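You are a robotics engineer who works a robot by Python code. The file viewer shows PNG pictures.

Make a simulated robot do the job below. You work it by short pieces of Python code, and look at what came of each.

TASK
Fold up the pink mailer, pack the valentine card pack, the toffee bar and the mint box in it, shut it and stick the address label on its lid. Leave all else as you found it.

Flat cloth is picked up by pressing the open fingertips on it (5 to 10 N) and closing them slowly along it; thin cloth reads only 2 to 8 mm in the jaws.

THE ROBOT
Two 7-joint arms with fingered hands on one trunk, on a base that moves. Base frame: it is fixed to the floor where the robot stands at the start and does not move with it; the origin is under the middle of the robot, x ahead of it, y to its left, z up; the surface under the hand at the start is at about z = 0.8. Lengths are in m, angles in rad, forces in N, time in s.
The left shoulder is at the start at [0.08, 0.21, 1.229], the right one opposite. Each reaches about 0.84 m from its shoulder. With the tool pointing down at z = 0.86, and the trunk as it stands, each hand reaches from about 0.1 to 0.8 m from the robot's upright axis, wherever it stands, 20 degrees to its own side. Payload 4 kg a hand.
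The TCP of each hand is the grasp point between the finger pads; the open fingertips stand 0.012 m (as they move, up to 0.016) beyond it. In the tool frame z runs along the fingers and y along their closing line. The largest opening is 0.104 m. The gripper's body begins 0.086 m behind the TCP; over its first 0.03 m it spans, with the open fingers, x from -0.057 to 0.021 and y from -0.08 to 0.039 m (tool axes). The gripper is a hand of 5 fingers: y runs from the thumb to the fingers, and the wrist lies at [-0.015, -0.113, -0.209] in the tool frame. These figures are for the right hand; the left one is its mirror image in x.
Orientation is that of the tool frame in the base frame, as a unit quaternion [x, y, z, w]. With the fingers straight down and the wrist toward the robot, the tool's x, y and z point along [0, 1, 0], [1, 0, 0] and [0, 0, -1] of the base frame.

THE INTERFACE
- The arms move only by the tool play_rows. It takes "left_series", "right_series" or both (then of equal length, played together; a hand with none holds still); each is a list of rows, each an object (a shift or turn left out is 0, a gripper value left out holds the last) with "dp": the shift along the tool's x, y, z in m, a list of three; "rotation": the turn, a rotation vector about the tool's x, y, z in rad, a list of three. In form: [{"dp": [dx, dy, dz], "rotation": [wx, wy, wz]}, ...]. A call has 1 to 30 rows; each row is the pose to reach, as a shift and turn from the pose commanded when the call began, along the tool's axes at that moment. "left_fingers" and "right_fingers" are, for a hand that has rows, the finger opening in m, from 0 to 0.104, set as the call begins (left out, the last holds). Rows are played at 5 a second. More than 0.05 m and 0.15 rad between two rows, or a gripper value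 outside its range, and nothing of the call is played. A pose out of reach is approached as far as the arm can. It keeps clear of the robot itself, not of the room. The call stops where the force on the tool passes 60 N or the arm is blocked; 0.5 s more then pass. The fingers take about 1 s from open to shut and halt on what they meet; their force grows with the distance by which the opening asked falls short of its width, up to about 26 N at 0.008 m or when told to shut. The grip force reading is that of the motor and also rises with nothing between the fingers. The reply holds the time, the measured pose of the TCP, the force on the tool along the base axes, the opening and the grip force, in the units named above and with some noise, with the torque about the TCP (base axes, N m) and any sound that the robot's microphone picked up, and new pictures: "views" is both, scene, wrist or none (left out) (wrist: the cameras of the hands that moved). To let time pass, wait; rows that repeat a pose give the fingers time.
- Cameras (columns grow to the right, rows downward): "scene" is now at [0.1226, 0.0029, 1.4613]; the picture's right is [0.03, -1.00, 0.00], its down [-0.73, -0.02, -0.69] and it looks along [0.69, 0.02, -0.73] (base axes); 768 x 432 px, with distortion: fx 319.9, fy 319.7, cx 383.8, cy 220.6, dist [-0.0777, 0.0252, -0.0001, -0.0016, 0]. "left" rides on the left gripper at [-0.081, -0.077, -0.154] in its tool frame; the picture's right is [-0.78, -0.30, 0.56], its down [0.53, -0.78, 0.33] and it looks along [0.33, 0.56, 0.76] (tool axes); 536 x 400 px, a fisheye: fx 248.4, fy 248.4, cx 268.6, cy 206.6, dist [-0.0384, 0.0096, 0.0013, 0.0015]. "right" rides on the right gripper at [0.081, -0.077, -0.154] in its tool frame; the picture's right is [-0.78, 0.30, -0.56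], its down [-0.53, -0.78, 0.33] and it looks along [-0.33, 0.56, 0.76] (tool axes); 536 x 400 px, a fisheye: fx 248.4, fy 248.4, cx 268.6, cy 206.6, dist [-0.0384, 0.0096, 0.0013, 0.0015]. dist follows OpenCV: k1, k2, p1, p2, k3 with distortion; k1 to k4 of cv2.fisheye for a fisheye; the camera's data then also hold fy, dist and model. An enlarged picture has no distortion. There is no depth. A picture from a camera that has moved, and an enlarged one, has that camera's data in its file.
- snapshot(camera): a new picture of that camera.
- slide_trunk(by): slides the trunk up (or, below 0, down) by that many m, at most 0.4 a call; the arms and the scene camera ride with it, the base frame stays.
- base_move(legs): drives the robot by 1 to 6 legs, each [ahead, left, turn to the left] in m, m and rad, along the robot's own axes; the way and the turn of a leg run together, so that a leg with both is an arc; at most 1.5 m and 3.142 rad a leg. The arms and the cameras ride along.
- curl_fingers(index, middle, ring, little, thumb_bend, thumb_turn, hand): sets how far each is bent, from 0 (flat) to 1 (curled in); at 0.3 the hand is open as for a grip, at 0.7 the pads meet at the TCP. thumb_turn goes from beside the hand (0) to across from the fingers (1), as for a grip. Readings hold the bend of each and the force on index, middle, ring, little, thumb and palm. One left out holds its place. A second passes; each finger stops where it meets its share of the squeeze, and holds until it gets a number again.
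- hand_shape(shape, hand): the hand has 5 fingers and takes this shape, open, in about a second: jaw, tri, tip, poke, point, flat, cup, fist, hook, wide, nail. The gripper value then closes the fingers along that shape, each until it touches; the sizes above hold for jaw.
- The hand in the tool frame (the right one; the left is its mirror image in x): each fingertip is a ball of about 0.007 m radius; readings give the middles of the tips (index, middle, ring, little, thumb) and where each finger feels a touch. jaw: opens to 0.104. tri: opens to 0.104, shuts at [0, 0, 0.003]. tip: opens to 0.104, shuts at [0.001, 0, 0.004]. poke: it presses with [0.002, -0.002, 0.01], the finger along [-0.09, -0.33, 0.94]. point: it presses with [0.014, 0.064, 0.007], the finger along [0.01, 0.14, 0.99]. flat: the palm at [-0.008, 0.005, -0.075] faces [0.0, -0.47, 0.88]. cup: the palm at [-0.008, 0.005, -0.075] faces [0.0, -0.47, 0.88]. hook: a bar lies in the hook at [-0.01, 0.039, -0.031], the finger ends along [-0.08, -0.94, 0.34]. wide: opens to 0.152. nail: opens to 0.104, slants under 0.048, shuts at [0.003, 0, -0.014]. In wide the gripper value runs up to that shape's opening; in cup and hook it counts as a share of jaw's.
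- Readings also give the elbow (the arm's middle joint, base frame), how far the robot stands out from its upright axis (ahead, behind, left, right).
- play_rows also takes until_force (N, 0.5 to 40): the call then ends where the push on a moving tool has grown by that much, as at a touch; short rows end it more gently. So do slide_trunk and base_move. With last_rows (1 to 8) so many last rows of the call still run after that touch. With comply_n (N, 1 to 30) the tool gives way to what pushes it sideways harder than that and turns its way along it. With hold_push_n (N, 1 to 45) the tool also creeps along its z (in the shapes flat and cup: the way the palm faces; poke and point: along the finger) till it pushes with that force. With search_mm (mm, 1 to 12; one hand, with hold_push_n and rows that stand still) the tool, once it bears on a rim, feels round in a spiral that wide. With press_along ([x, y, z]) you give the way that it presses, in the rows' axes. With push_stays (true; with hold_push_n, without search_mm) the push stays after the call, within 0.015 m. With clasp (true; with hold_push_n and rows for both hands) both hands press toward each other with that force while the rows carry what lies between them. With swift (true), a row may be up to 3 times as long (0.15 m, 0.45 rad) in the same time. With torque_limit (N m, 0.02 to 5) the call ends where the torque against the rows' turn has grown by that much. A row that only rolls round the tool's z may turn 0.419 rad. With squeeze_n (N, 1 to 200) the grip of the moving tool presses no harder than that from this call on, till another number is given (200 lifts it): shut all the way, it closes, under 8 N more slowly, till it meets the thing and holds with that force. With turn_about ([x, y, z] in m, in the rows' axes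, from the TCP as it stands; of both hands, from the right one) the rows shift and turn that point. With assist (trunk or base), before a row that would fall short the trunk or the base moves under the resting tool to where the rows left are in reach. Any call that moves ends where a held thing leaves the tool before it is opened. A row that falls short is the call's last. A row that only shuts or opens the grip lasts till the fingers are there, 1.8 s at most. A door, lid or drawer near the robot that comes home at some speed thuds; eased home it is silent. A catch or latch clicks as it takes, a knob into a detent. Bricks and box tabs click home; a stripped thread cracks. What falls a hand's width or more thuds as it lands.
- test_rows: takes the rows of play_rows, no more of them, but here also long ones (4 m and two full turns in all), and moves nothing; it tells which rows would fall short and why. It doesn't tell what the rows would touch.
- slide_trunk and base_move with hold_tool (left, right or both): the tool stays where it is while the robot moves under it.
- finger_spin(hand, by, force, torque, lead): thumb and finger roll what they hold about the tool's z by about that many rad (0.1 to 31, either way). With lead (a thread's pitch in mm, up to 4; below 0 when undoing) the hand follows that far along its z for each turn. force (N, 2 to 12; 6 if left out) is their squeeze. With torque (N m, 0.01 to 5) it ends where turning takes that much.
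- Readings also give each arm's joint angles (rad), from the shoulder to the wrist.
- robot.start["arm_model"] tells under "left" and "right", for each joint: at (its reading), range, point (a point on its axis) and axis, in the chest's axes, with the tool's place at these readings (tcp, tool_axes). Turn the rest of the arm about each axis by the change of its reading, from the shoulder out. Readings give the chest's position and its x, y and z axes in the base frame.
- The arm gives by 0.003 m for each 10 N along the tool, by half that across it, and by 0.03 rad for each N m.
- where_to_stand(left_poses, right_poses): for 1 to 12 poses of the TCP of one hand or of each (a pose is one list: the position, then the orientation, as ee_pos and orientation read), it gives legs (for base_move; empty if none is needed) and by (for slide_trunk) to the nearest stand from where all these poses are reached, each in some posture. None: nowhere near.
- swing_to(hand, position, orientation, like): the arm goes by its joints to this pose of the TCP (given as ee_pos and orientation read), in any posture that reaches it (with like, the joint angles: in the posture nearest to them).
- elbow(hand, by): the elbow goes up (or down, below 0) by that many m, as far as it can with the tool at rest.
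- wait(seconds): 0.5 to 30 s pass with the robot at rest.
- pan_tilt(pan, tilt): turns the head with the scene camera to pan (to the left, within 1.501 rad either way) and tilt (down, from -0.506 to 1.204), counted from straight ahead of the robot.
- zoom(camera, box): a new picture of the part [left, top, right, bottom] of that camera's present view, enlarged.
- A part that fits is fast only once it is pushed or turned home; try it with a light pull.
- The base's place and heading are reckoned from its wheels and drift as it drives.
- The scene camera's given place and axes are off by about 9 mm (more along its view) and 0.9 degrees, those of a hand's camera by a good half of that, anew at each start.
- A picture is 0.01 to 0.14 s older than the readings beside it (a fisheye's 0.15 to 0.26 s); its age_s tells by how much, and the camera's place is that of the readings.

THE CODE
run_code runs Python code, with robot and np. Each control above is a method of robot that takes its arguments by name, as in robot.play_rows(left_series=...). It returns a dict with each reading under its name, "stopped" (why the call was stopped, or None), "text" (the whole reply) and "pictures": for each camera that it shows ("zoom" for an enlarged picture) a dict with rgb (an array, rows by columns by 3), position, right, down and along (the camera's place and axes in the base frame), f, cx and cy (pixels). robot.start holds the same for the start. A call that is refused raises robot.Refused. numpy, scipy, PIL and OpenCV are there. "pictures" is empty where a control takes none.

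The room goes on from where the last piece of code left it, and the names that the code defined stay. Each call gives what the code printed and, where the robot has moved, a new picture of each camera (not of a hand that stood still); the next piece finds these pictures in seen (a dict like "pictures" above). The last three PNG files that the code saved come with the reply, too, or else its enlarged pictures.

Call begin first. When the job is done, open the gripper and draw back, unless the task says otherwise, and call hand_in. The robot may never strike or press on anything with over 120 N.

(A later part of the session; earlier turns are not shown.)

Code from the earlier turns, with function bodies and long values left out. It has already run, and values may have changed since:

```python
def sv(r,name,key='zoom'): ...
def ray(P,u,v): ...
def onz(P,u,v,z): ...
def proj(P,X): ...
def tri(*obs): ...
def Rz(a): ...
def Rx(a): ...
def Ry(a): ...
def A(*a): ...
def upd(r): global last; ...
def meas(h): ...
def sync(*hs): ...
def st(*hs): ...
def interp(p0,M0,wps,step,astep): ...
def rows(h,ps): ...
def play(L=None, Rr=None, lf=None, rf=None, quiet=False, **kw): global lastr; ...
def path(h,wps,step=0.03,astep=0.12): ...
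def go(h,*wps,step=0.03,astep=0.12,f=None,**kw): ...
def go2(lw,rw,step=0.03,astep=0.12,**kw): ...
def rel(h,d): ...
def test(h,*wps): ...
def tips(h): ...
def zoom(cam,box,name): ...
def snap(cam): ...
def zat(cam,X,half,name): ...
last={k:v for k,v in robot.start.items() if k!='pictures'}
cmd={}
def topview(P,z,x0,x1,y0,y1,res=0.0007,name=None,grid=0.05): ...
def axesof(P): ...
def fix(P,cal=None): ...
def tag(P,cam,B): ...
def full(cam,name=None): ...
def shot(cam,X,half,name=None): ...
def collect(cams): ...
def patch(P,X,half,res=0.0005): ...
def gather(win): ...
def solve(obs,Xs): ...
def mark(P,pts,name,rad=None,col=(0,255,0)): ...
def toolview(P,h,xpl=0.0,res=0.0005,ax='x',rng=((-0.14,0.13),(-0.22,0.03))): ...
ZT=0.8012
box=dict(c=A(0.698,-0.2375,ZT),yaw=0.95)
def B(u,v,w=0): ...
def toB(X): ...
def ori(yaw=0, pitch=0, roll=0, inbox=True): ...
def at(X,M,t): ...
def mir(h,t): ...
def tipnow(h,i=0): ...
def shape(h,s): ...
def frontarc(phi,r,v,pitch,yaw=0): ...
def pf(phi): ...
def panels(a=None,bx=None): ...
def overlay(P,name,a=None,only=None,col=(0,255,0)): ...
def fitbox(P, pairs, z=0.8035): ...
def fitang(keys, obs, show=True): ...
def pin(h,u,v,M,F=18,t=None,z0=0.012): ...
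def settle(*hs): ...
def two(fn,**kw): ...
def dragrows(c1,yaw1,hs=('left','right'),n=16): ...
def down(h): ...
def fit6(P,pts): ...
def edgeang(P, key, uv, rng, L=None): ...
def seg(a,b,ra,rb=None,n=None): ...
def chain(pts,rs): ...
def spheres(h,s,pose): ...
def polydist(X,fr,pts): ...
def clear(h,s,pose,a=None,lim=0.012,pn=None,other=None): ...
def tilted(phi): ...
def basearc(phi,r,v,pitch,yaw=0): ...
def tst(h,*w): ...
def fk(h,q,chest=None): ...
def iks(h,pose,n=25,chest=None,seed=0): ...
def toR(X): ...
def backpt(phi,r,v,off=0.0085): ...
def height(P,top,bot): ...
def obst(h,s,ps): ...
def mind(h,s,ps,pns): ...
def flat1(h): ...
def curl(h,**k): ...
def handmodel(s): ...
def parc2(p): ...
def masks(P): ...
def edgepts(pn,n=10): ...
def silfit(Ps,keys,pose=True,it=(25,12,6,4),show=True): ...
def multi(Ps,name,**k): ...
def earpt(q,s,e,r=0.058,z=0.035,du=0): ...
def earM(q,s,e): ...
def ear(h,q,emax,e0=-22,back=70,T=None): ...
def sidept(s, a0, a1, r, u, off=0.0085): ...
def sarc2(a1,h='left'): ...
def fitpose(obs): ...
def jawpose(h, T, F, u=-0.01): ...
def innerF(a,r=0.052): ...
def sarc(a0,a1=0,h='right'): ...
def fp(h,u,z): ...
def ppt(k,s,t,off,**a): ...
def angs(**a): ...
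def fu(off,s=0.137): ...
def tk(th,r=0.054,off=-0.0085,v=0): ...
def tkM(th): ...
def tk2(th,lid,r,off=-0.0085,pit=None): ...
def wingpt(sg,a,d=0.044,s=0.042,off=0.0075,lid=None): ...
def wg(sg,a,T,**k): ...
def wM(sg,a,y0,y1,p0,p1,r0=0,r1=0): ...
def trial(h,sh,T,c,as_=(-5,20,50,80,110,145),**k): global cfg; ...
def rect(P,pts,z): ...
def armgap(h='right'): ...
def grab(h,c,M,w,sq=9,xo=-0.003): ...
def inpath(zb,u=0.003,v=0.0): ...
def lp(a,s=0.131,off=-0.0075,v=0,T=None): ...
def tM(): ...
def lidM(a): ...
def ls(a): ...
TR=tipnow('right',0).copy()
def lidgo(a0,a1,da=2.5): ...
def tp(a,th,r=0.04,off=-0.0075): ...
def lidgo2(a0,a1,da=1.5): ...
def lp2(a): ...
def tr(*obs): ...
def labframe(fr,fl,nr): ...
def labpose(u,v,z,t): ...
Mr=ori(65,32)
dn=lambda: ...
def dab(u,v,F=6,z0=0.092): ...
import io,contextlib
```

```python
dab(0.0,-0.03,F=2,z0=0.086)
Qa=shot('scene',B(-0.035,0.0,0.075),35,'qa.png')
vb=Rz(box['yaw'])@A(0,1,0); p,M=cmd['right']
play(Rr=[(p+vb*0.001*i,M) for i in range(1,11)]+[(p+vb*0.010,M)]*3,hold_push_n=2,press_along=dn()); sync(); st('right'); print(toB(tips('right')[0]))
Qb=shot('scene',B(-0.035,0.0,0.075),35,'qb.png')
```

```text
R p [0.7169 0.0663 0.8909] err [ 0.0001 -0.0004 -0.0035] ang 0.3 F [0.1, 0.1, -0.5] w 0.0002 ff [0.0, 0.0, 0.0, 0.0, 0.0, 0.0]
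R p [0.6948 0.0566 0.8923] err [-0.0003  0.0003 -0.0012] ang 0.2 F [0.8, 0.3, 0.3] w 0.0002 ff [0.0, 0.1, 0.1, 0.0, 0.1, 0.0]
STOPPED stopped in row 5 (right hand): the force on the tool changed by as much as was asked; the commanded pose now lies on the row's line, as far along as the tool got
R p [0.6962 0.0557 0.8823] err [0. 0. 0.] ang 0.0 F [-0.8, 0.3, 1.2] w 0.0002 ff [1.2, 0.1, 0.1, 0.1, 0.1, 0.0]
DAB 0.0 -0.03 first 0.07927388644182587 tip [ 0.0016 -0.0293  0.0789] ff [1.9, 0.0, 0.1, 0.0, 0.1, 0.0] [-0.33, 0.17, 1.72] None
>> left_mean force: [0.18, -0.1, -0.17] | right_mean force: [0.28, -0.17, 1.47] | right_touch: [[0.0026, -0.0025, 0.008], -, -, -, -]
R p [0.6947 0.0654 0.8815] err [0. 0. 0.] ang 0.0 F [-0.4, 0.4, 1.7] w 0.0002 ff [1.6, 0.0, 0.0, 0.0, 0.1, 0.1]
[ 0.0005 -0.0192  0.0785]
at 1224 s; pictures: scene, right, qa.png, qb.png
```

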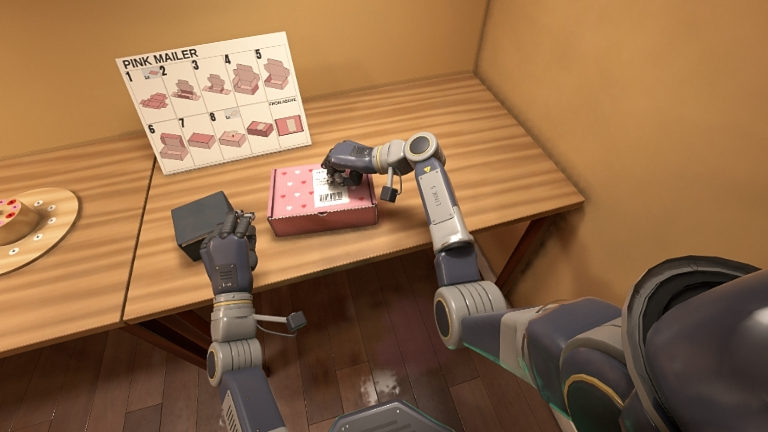

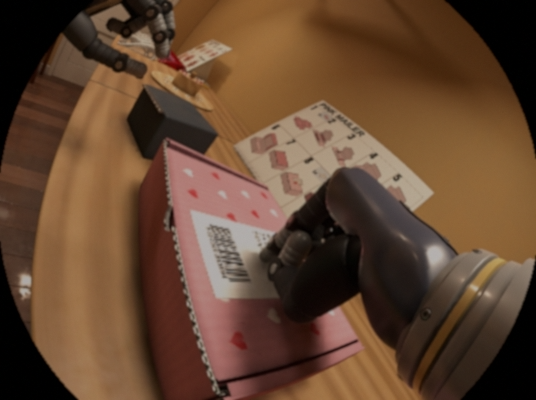

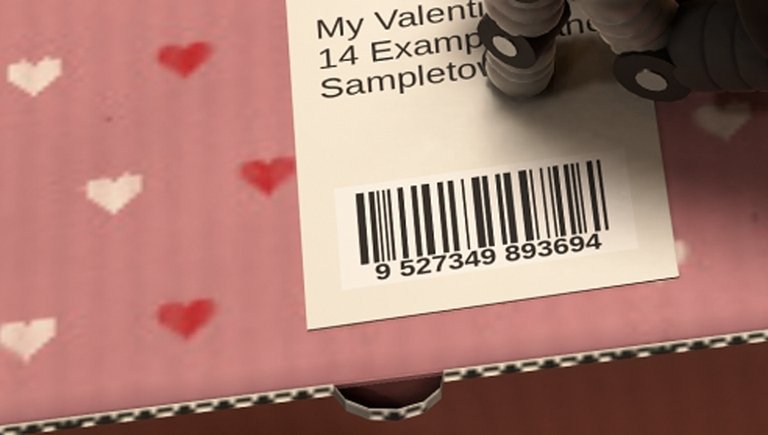

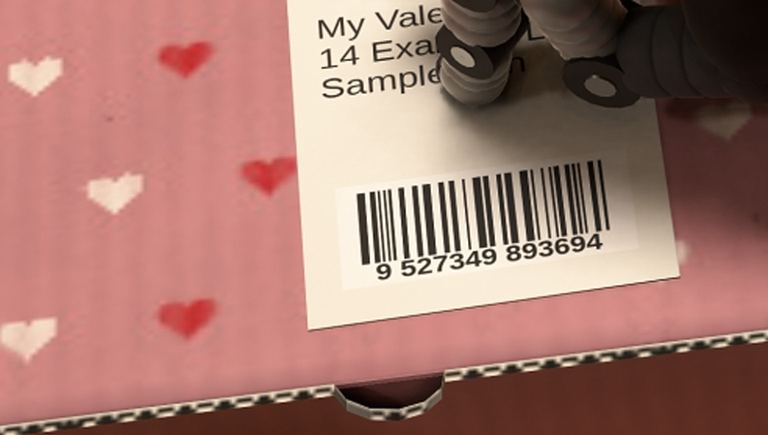

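```python
def stroke(pts,F=3):
    for u,v in pts:
        t=tips('right')[0]; d=B(u,v,0)-t; d[2]=0; n=int(np.ceil(np.linalg.norm(d)/0.004)); p,M=cmd['right']
        play(Rr=[(p+d*i/n,M) for i in range(1,n+1)],hold_push_n=F,press_along=dn(),quiet=True); sync()
        print((u,v),toB(tips('right')[0]),last['right_finger forces'][0],last['right_wrist_force'])
stroke([(-0.046,-0.02),(-0.046,0.006),(0.046,0.006)])
Qb=shot('scene',B(0,0,0.07),70,'qb.png')
```

```text
(-0.046, -0.02) [-0.0521 -0.0297  0.0769] 3.2 [-0.7, -0.3, 3.5]
(-0.046, 0.006) [-0.0449  0.0065  0.0784] 3.0 [-0.7, -1.3, 4.0]
(0.046, 0.006) [0.0471 0.0114 0.0799] 2.1 [-0.7, -1.1, 2.7]
at 1235 s; pictures: scene, right, qb.png
```

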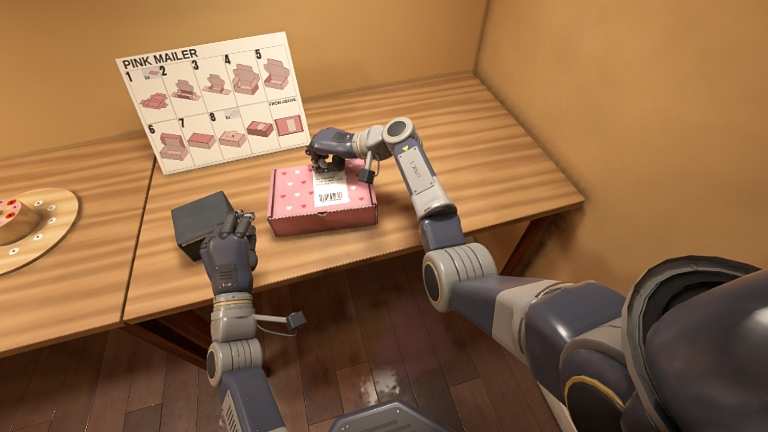

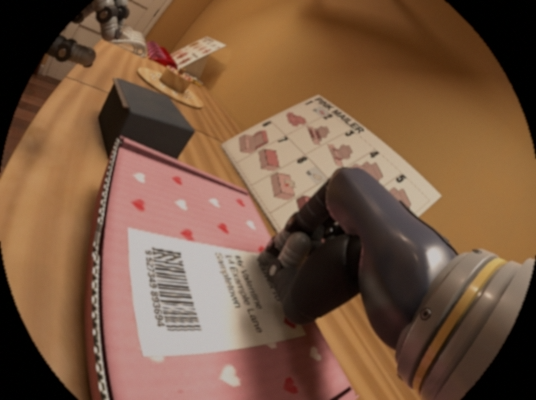

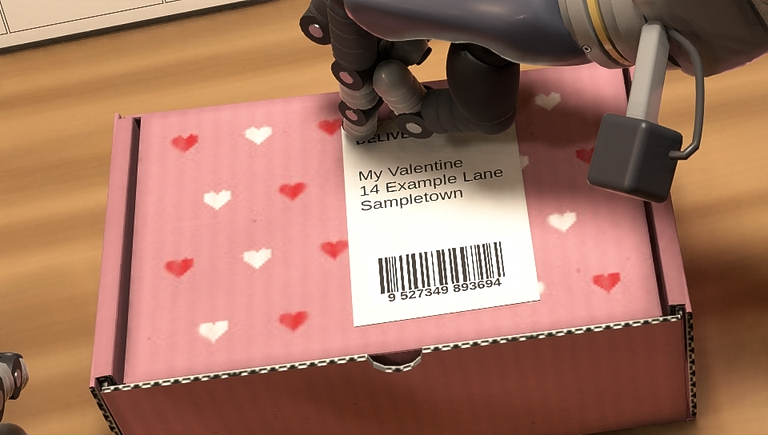

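```python
stroke([(0.046,-0.02),(-0.044,-0.02),(-0.044,-0.044),(0.046,-0.044)],F=4)
for u,v,F in ((0.04,-0.02,12),(0.0,-0.02,11)):
    buf=io.StringIO()
    with contextlib.redirect_stdout(buf): dab(u,v,F=F,z0=0.086)
    print([l for l in buf.getvalue().split('\n') if l.startswith('DAB')][0])
go('right',rel('right',[0,0,0.015]),step=0.005,quiet=True); settle('right')
go('right',rel('right',[0,-0.05,0.06]),quiet=True)
shape('right','point'); r=robot.wait(seconds=0.7); upd(r); TP=tipnow('right',0).copy()
Mq=ori(70,24); print(clear('right','point',at(B(0,-0.02,0.081),Mq,TP),lim=0.02))
go('right',at(B(0,-0.02,0.10),Mq,TP),quiet=True)
go('right',at(B(0,-0.02,0.07),Mq,TP),step=0.003,until_force=1.2,quiet=True); sync()
play(Rr=[cmd['right']]*6,hold_push_n=2,press_along=dn()); sync()
Qa=shot('scene',B(-0.035,0.0,0.075),35,'qa.png')
for k in range(3):
    p,M=cmd['right']
    play(Rr=[(p-vb*0.001*i,M) for i in range(1,4)]+[(p-vb*0.003,M)]*5,hold_push_n=2,press_along=dn()); sync(); print(toB(tips('right')[0]))
Qb=shot('scene',B(-0.035,0.0,0.075),35,'qb.png')
```

```text
(0.046, -0.02) [ 0.0527 -0.0147  0.0815] 3.7 [0.6, 1.7, 4.3]
(-0.044, -0.02) [-0.0492 -0.0279  0.0774] 3.0 [0.5, 0.2, 2.9]
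(-0.044, -0.044) [-0.0456 -0.0416  0.0779] 4.1 [-1.0, 2.1, 3.7]
(0.046, -0.044) [ 0.0442 -0.0484  0.0812] 3.8 [-1.9, 0.1, 3.9]
DAB 0.04 -0.02 first 0.08028477054604077 tip [ 0.0406 -0.0197  0.0786] ff [12.3, 0.0, 0.0, 0.0, 0.0, 0.0] [-1.43, -0.56, 10.47] None
DAB 0.0 -0.02 first 0.07857097125209023 tip [ 0.0002 -0.0193  0.0767] ff [11.9, 0.0, 0.0, 0.0, 0.0, 0.0] [-1.31, -0.31, 9.58] None
R p [0.6936 0.0661 0.8886] err [-0.0004 -0.0003 -0.0064] ang 0.7 F [0.4, -0.5, 0.0] w 0.0002 ff [0.0, 0.0, 0.1, 0.0, 0.0, 0.1]
R p [0.6938 0.015  0.9494] err [ 0.0002 -0.0013  0.0008] ang 0.2 F [-0.4, -0.4, -0.9] w 0.0002 ff [0.0, 0.0, 0.1, 0.1, 0.1, 0.1]
index/lid:-4 thumb/lid:1 others/lid:2 others/wr:7 others/s1r:8 others/s2r:8 thumb/s1r:8 thumb/s2r:8 thumb/wr:8 thumb/sr:10 others/sr:12 thumb/efr:13 others/ebr:17
R p [0.6908 0.0084 0.8783] err [ 0.0026 -0.0012  0.0027] ang 0.3 F [0.1, -1.1, -0.1] w 0.0002 ff [0.0, 0.1, 0.1, 0.0, 0.1, 0.0]
STOPPED stopped in row 10 (right hand): the force on the tool changed by as much as was asked; the commanded pose now lies on the row's line, as far along as the tool got
R p [0.689  0.0101 0.854 ] err [0. 0. 0.] ang 0.0 F [0.1, 0.3, 0.8] w 0.0002 ff [0.9, 0.1, 0.0, 0.0, 0.0, 0.1]
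>> left_mean force: [0.12, 0.19, -0.29] | right_mean force: [-0.08, 0.23, 0.96] | right_touch: [[0.0144, 0.0609, 0.005], -, -, -, -]
>> left_mean force: [-0.15, 0.08, 0.0] | right_mean force: [0.18, 0.98, 2.71] | right_touch: [[0.0143, 0.061, 0.0053], -, -, -, -]
[ 0.0015 -0.0217  0.0773]
>> left_mean force: [0.03, 0.01, 0.0] | right_mean force: [-0.07, 1.19, 2.38] | right_touch: [[0.0138, 0.0602, 0.0051], -, -, -, -]
[ 0.0017 -0.0269  0.078 ]
>> left_mean force: [-0.07, 0.03, -0.11] | right_mean force: [-0.37, 0.51, 1.77] | right_touch: [[0.0126, 0.0588, 0.0048], -, -, -, -]
[ 0.0025 -0.0299  0.0784]
at 1279 s; pictures: scene, right, qa.png, qb.png
```

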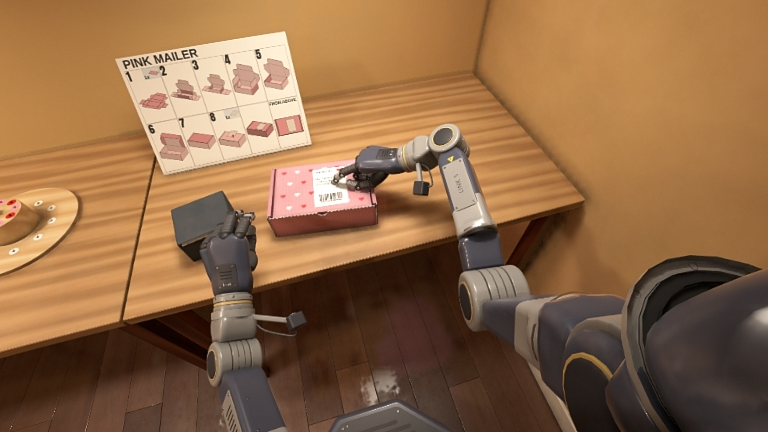

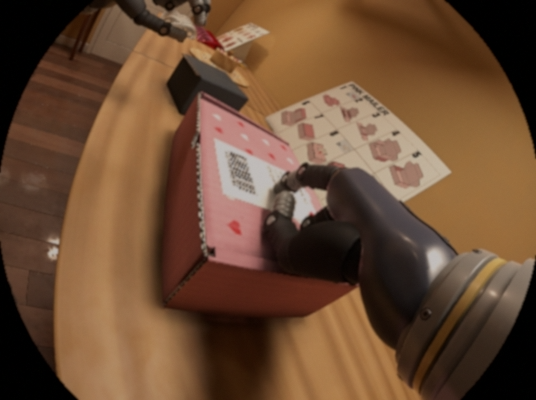

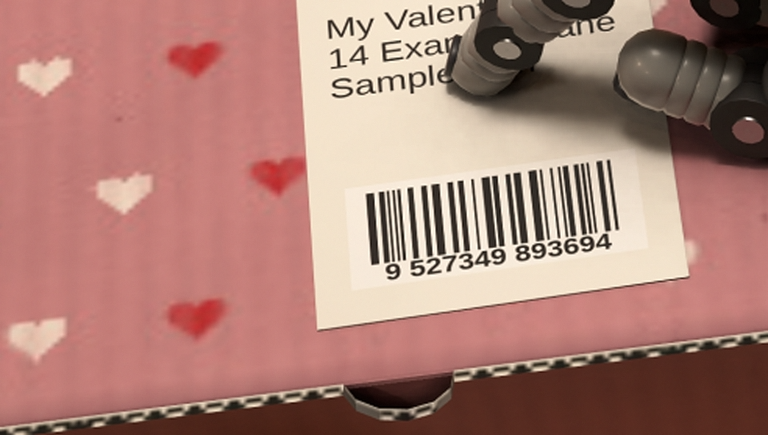

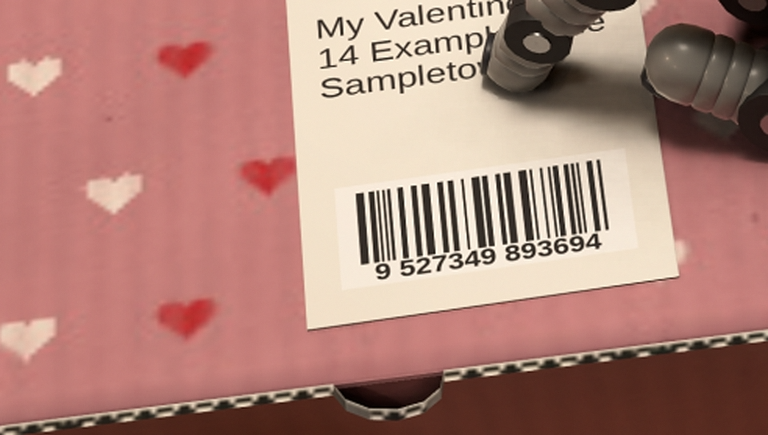

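```python
go('right',rel('right',[0,0,0.02]),step=0.005,quiet=True); settle('right')
go('right',rel('right',[0,-0.03,0.06]),(A(0.55,-0.2,1.0),ori(40,25,0,inbox=False)),quiet=True)
go('left',(A(0.50,0.30,1.02),ori(-25,30,0,inbox=False)),quiet=True)
shape('right','jaw'); shape('left','jaw')
play(L=[cmd['left']]*5,Rr=[cmd['right']]*5,lf=0.104,rf=0.104,quiet=True)
r=robot.wait(seconds=15); upd(r); print(r.get('heard'))
Q1=shot('scene',B(0,0,0.05),75,'q1.png'); Q2=shot('right',B(0,0,0.05),70,'q2.png'); Q3=shot('left',B(0,0,0.05),80,'q3.png')
```

```text
R p [0.6888 0.0008 0.8739] err [-0.0007 -0.0009 -0.0005] ang 0.1 F [0.4, -1.5, 0.3] w 0.0002 ff [0.0, 0.0, 0.0, 0.1, 0.0, 0.1]
R p [ 0.5477 -0.2     0.999 ] err [-0.0023  0.     -0.001 ] ang 0.3 F [-1.1, 0.2, 0.1] w 0.0002 ff [0.0, 0.1, 0.0, 0.0, 0.1, 0.1]
L p [0.4996 0.3004 1.0191] err [-0.0004  0.0004 -0.0009] ang 0.0 F [-0.9, 0.0, 0.4] w 0.0102 ff [0.0, 0.2, 0.0, 0.0, 0.1, 0.0]
None
at 1307 s; pictures: scene, right, left, q1.png, q2.png, q3.png
```

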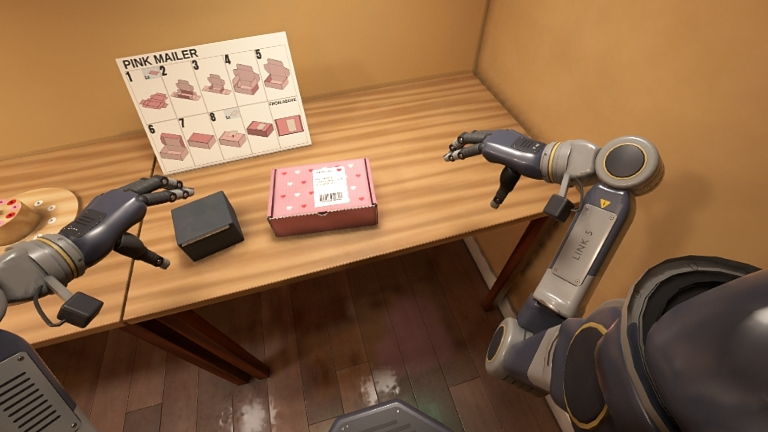

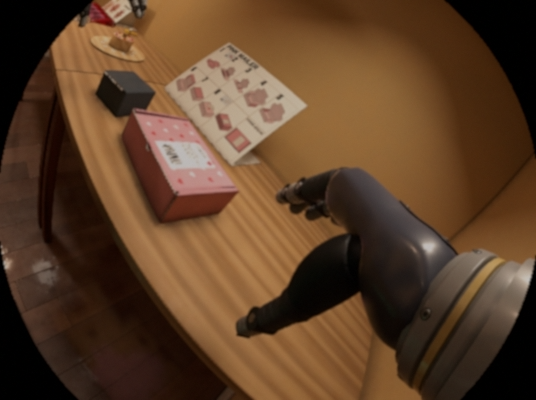

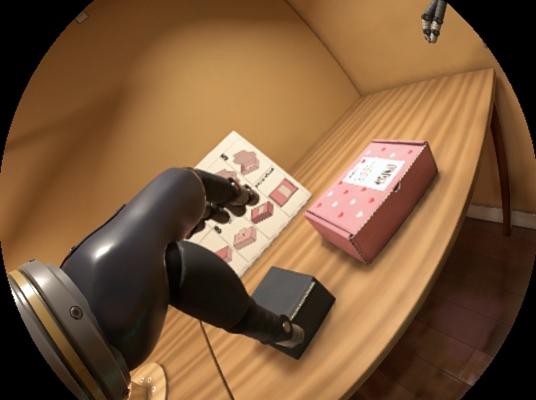

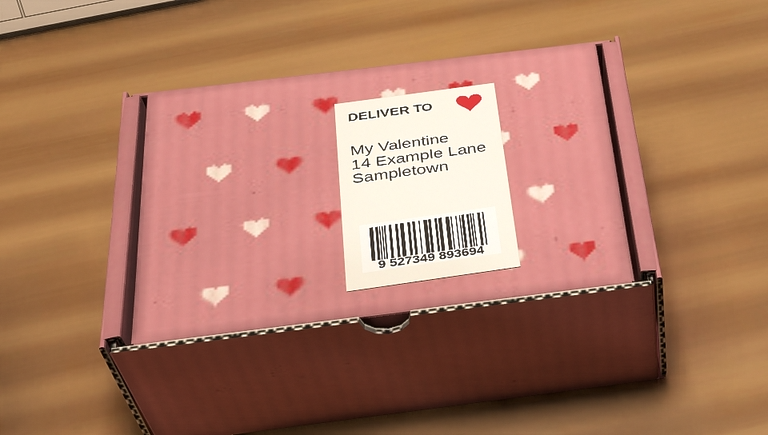

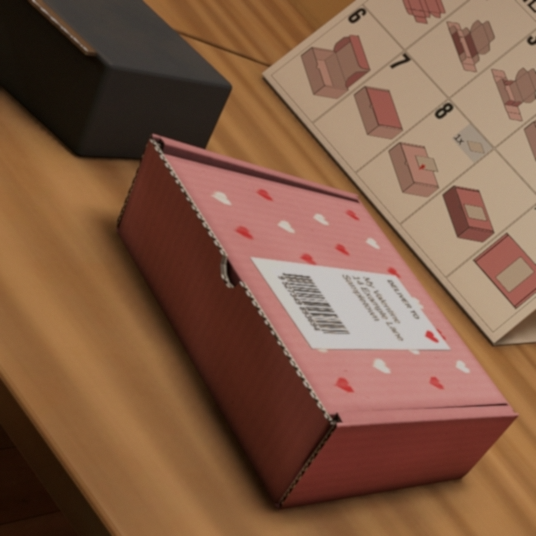

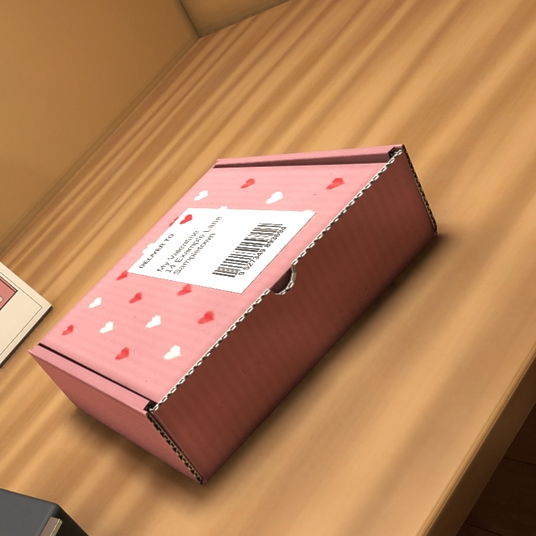

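```python
X=np.array([toB(onz(Q1,*p,ZT+z)) for p,z in (((334,103),0.0765),((494,83),0.0765),((520,266),0.0738),((346,291),0.0738))]); print(X.round(4),X.mean(0).round(4))
Q5=shot('scene',A(0.64,0.36,0.84),50,'q5.png')
topview(Q5,0.872,0.55,0.73,0.26,0.45,res=0.0004,name='t1.png',grid=0.02)
```

```text
[[ 0.0536  0.0191  0.0765]
 [ 0.0547 -0.0568  0.0765]
 [-0.0595 -0.0595  0.0738]
 [-0.0614  0.016   0.0738]] [-0.0032 -0.0203  0.0752]
at 1310 s; pictures: q5.png, t1.png
```

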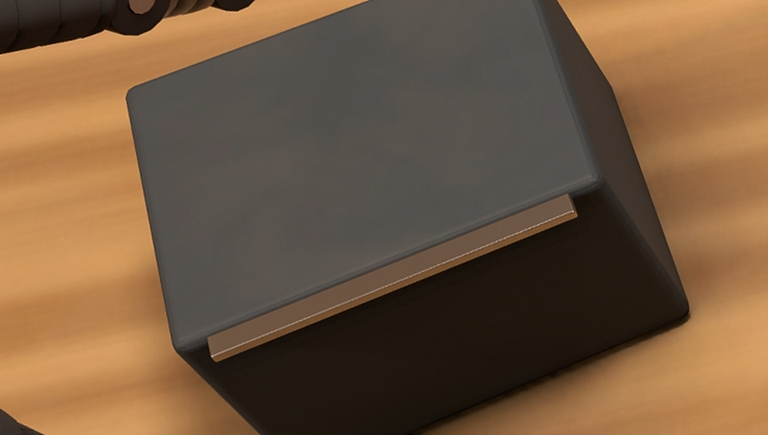

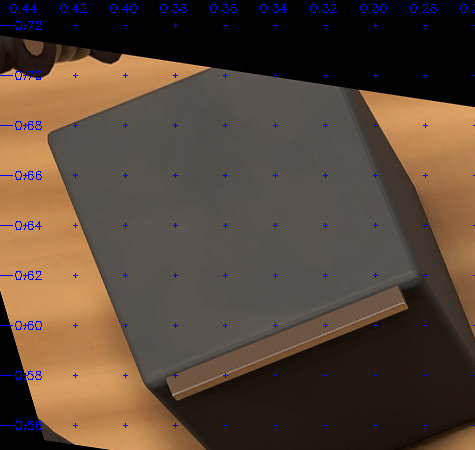

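Request:
hand_in()

```text
Handed in.
```

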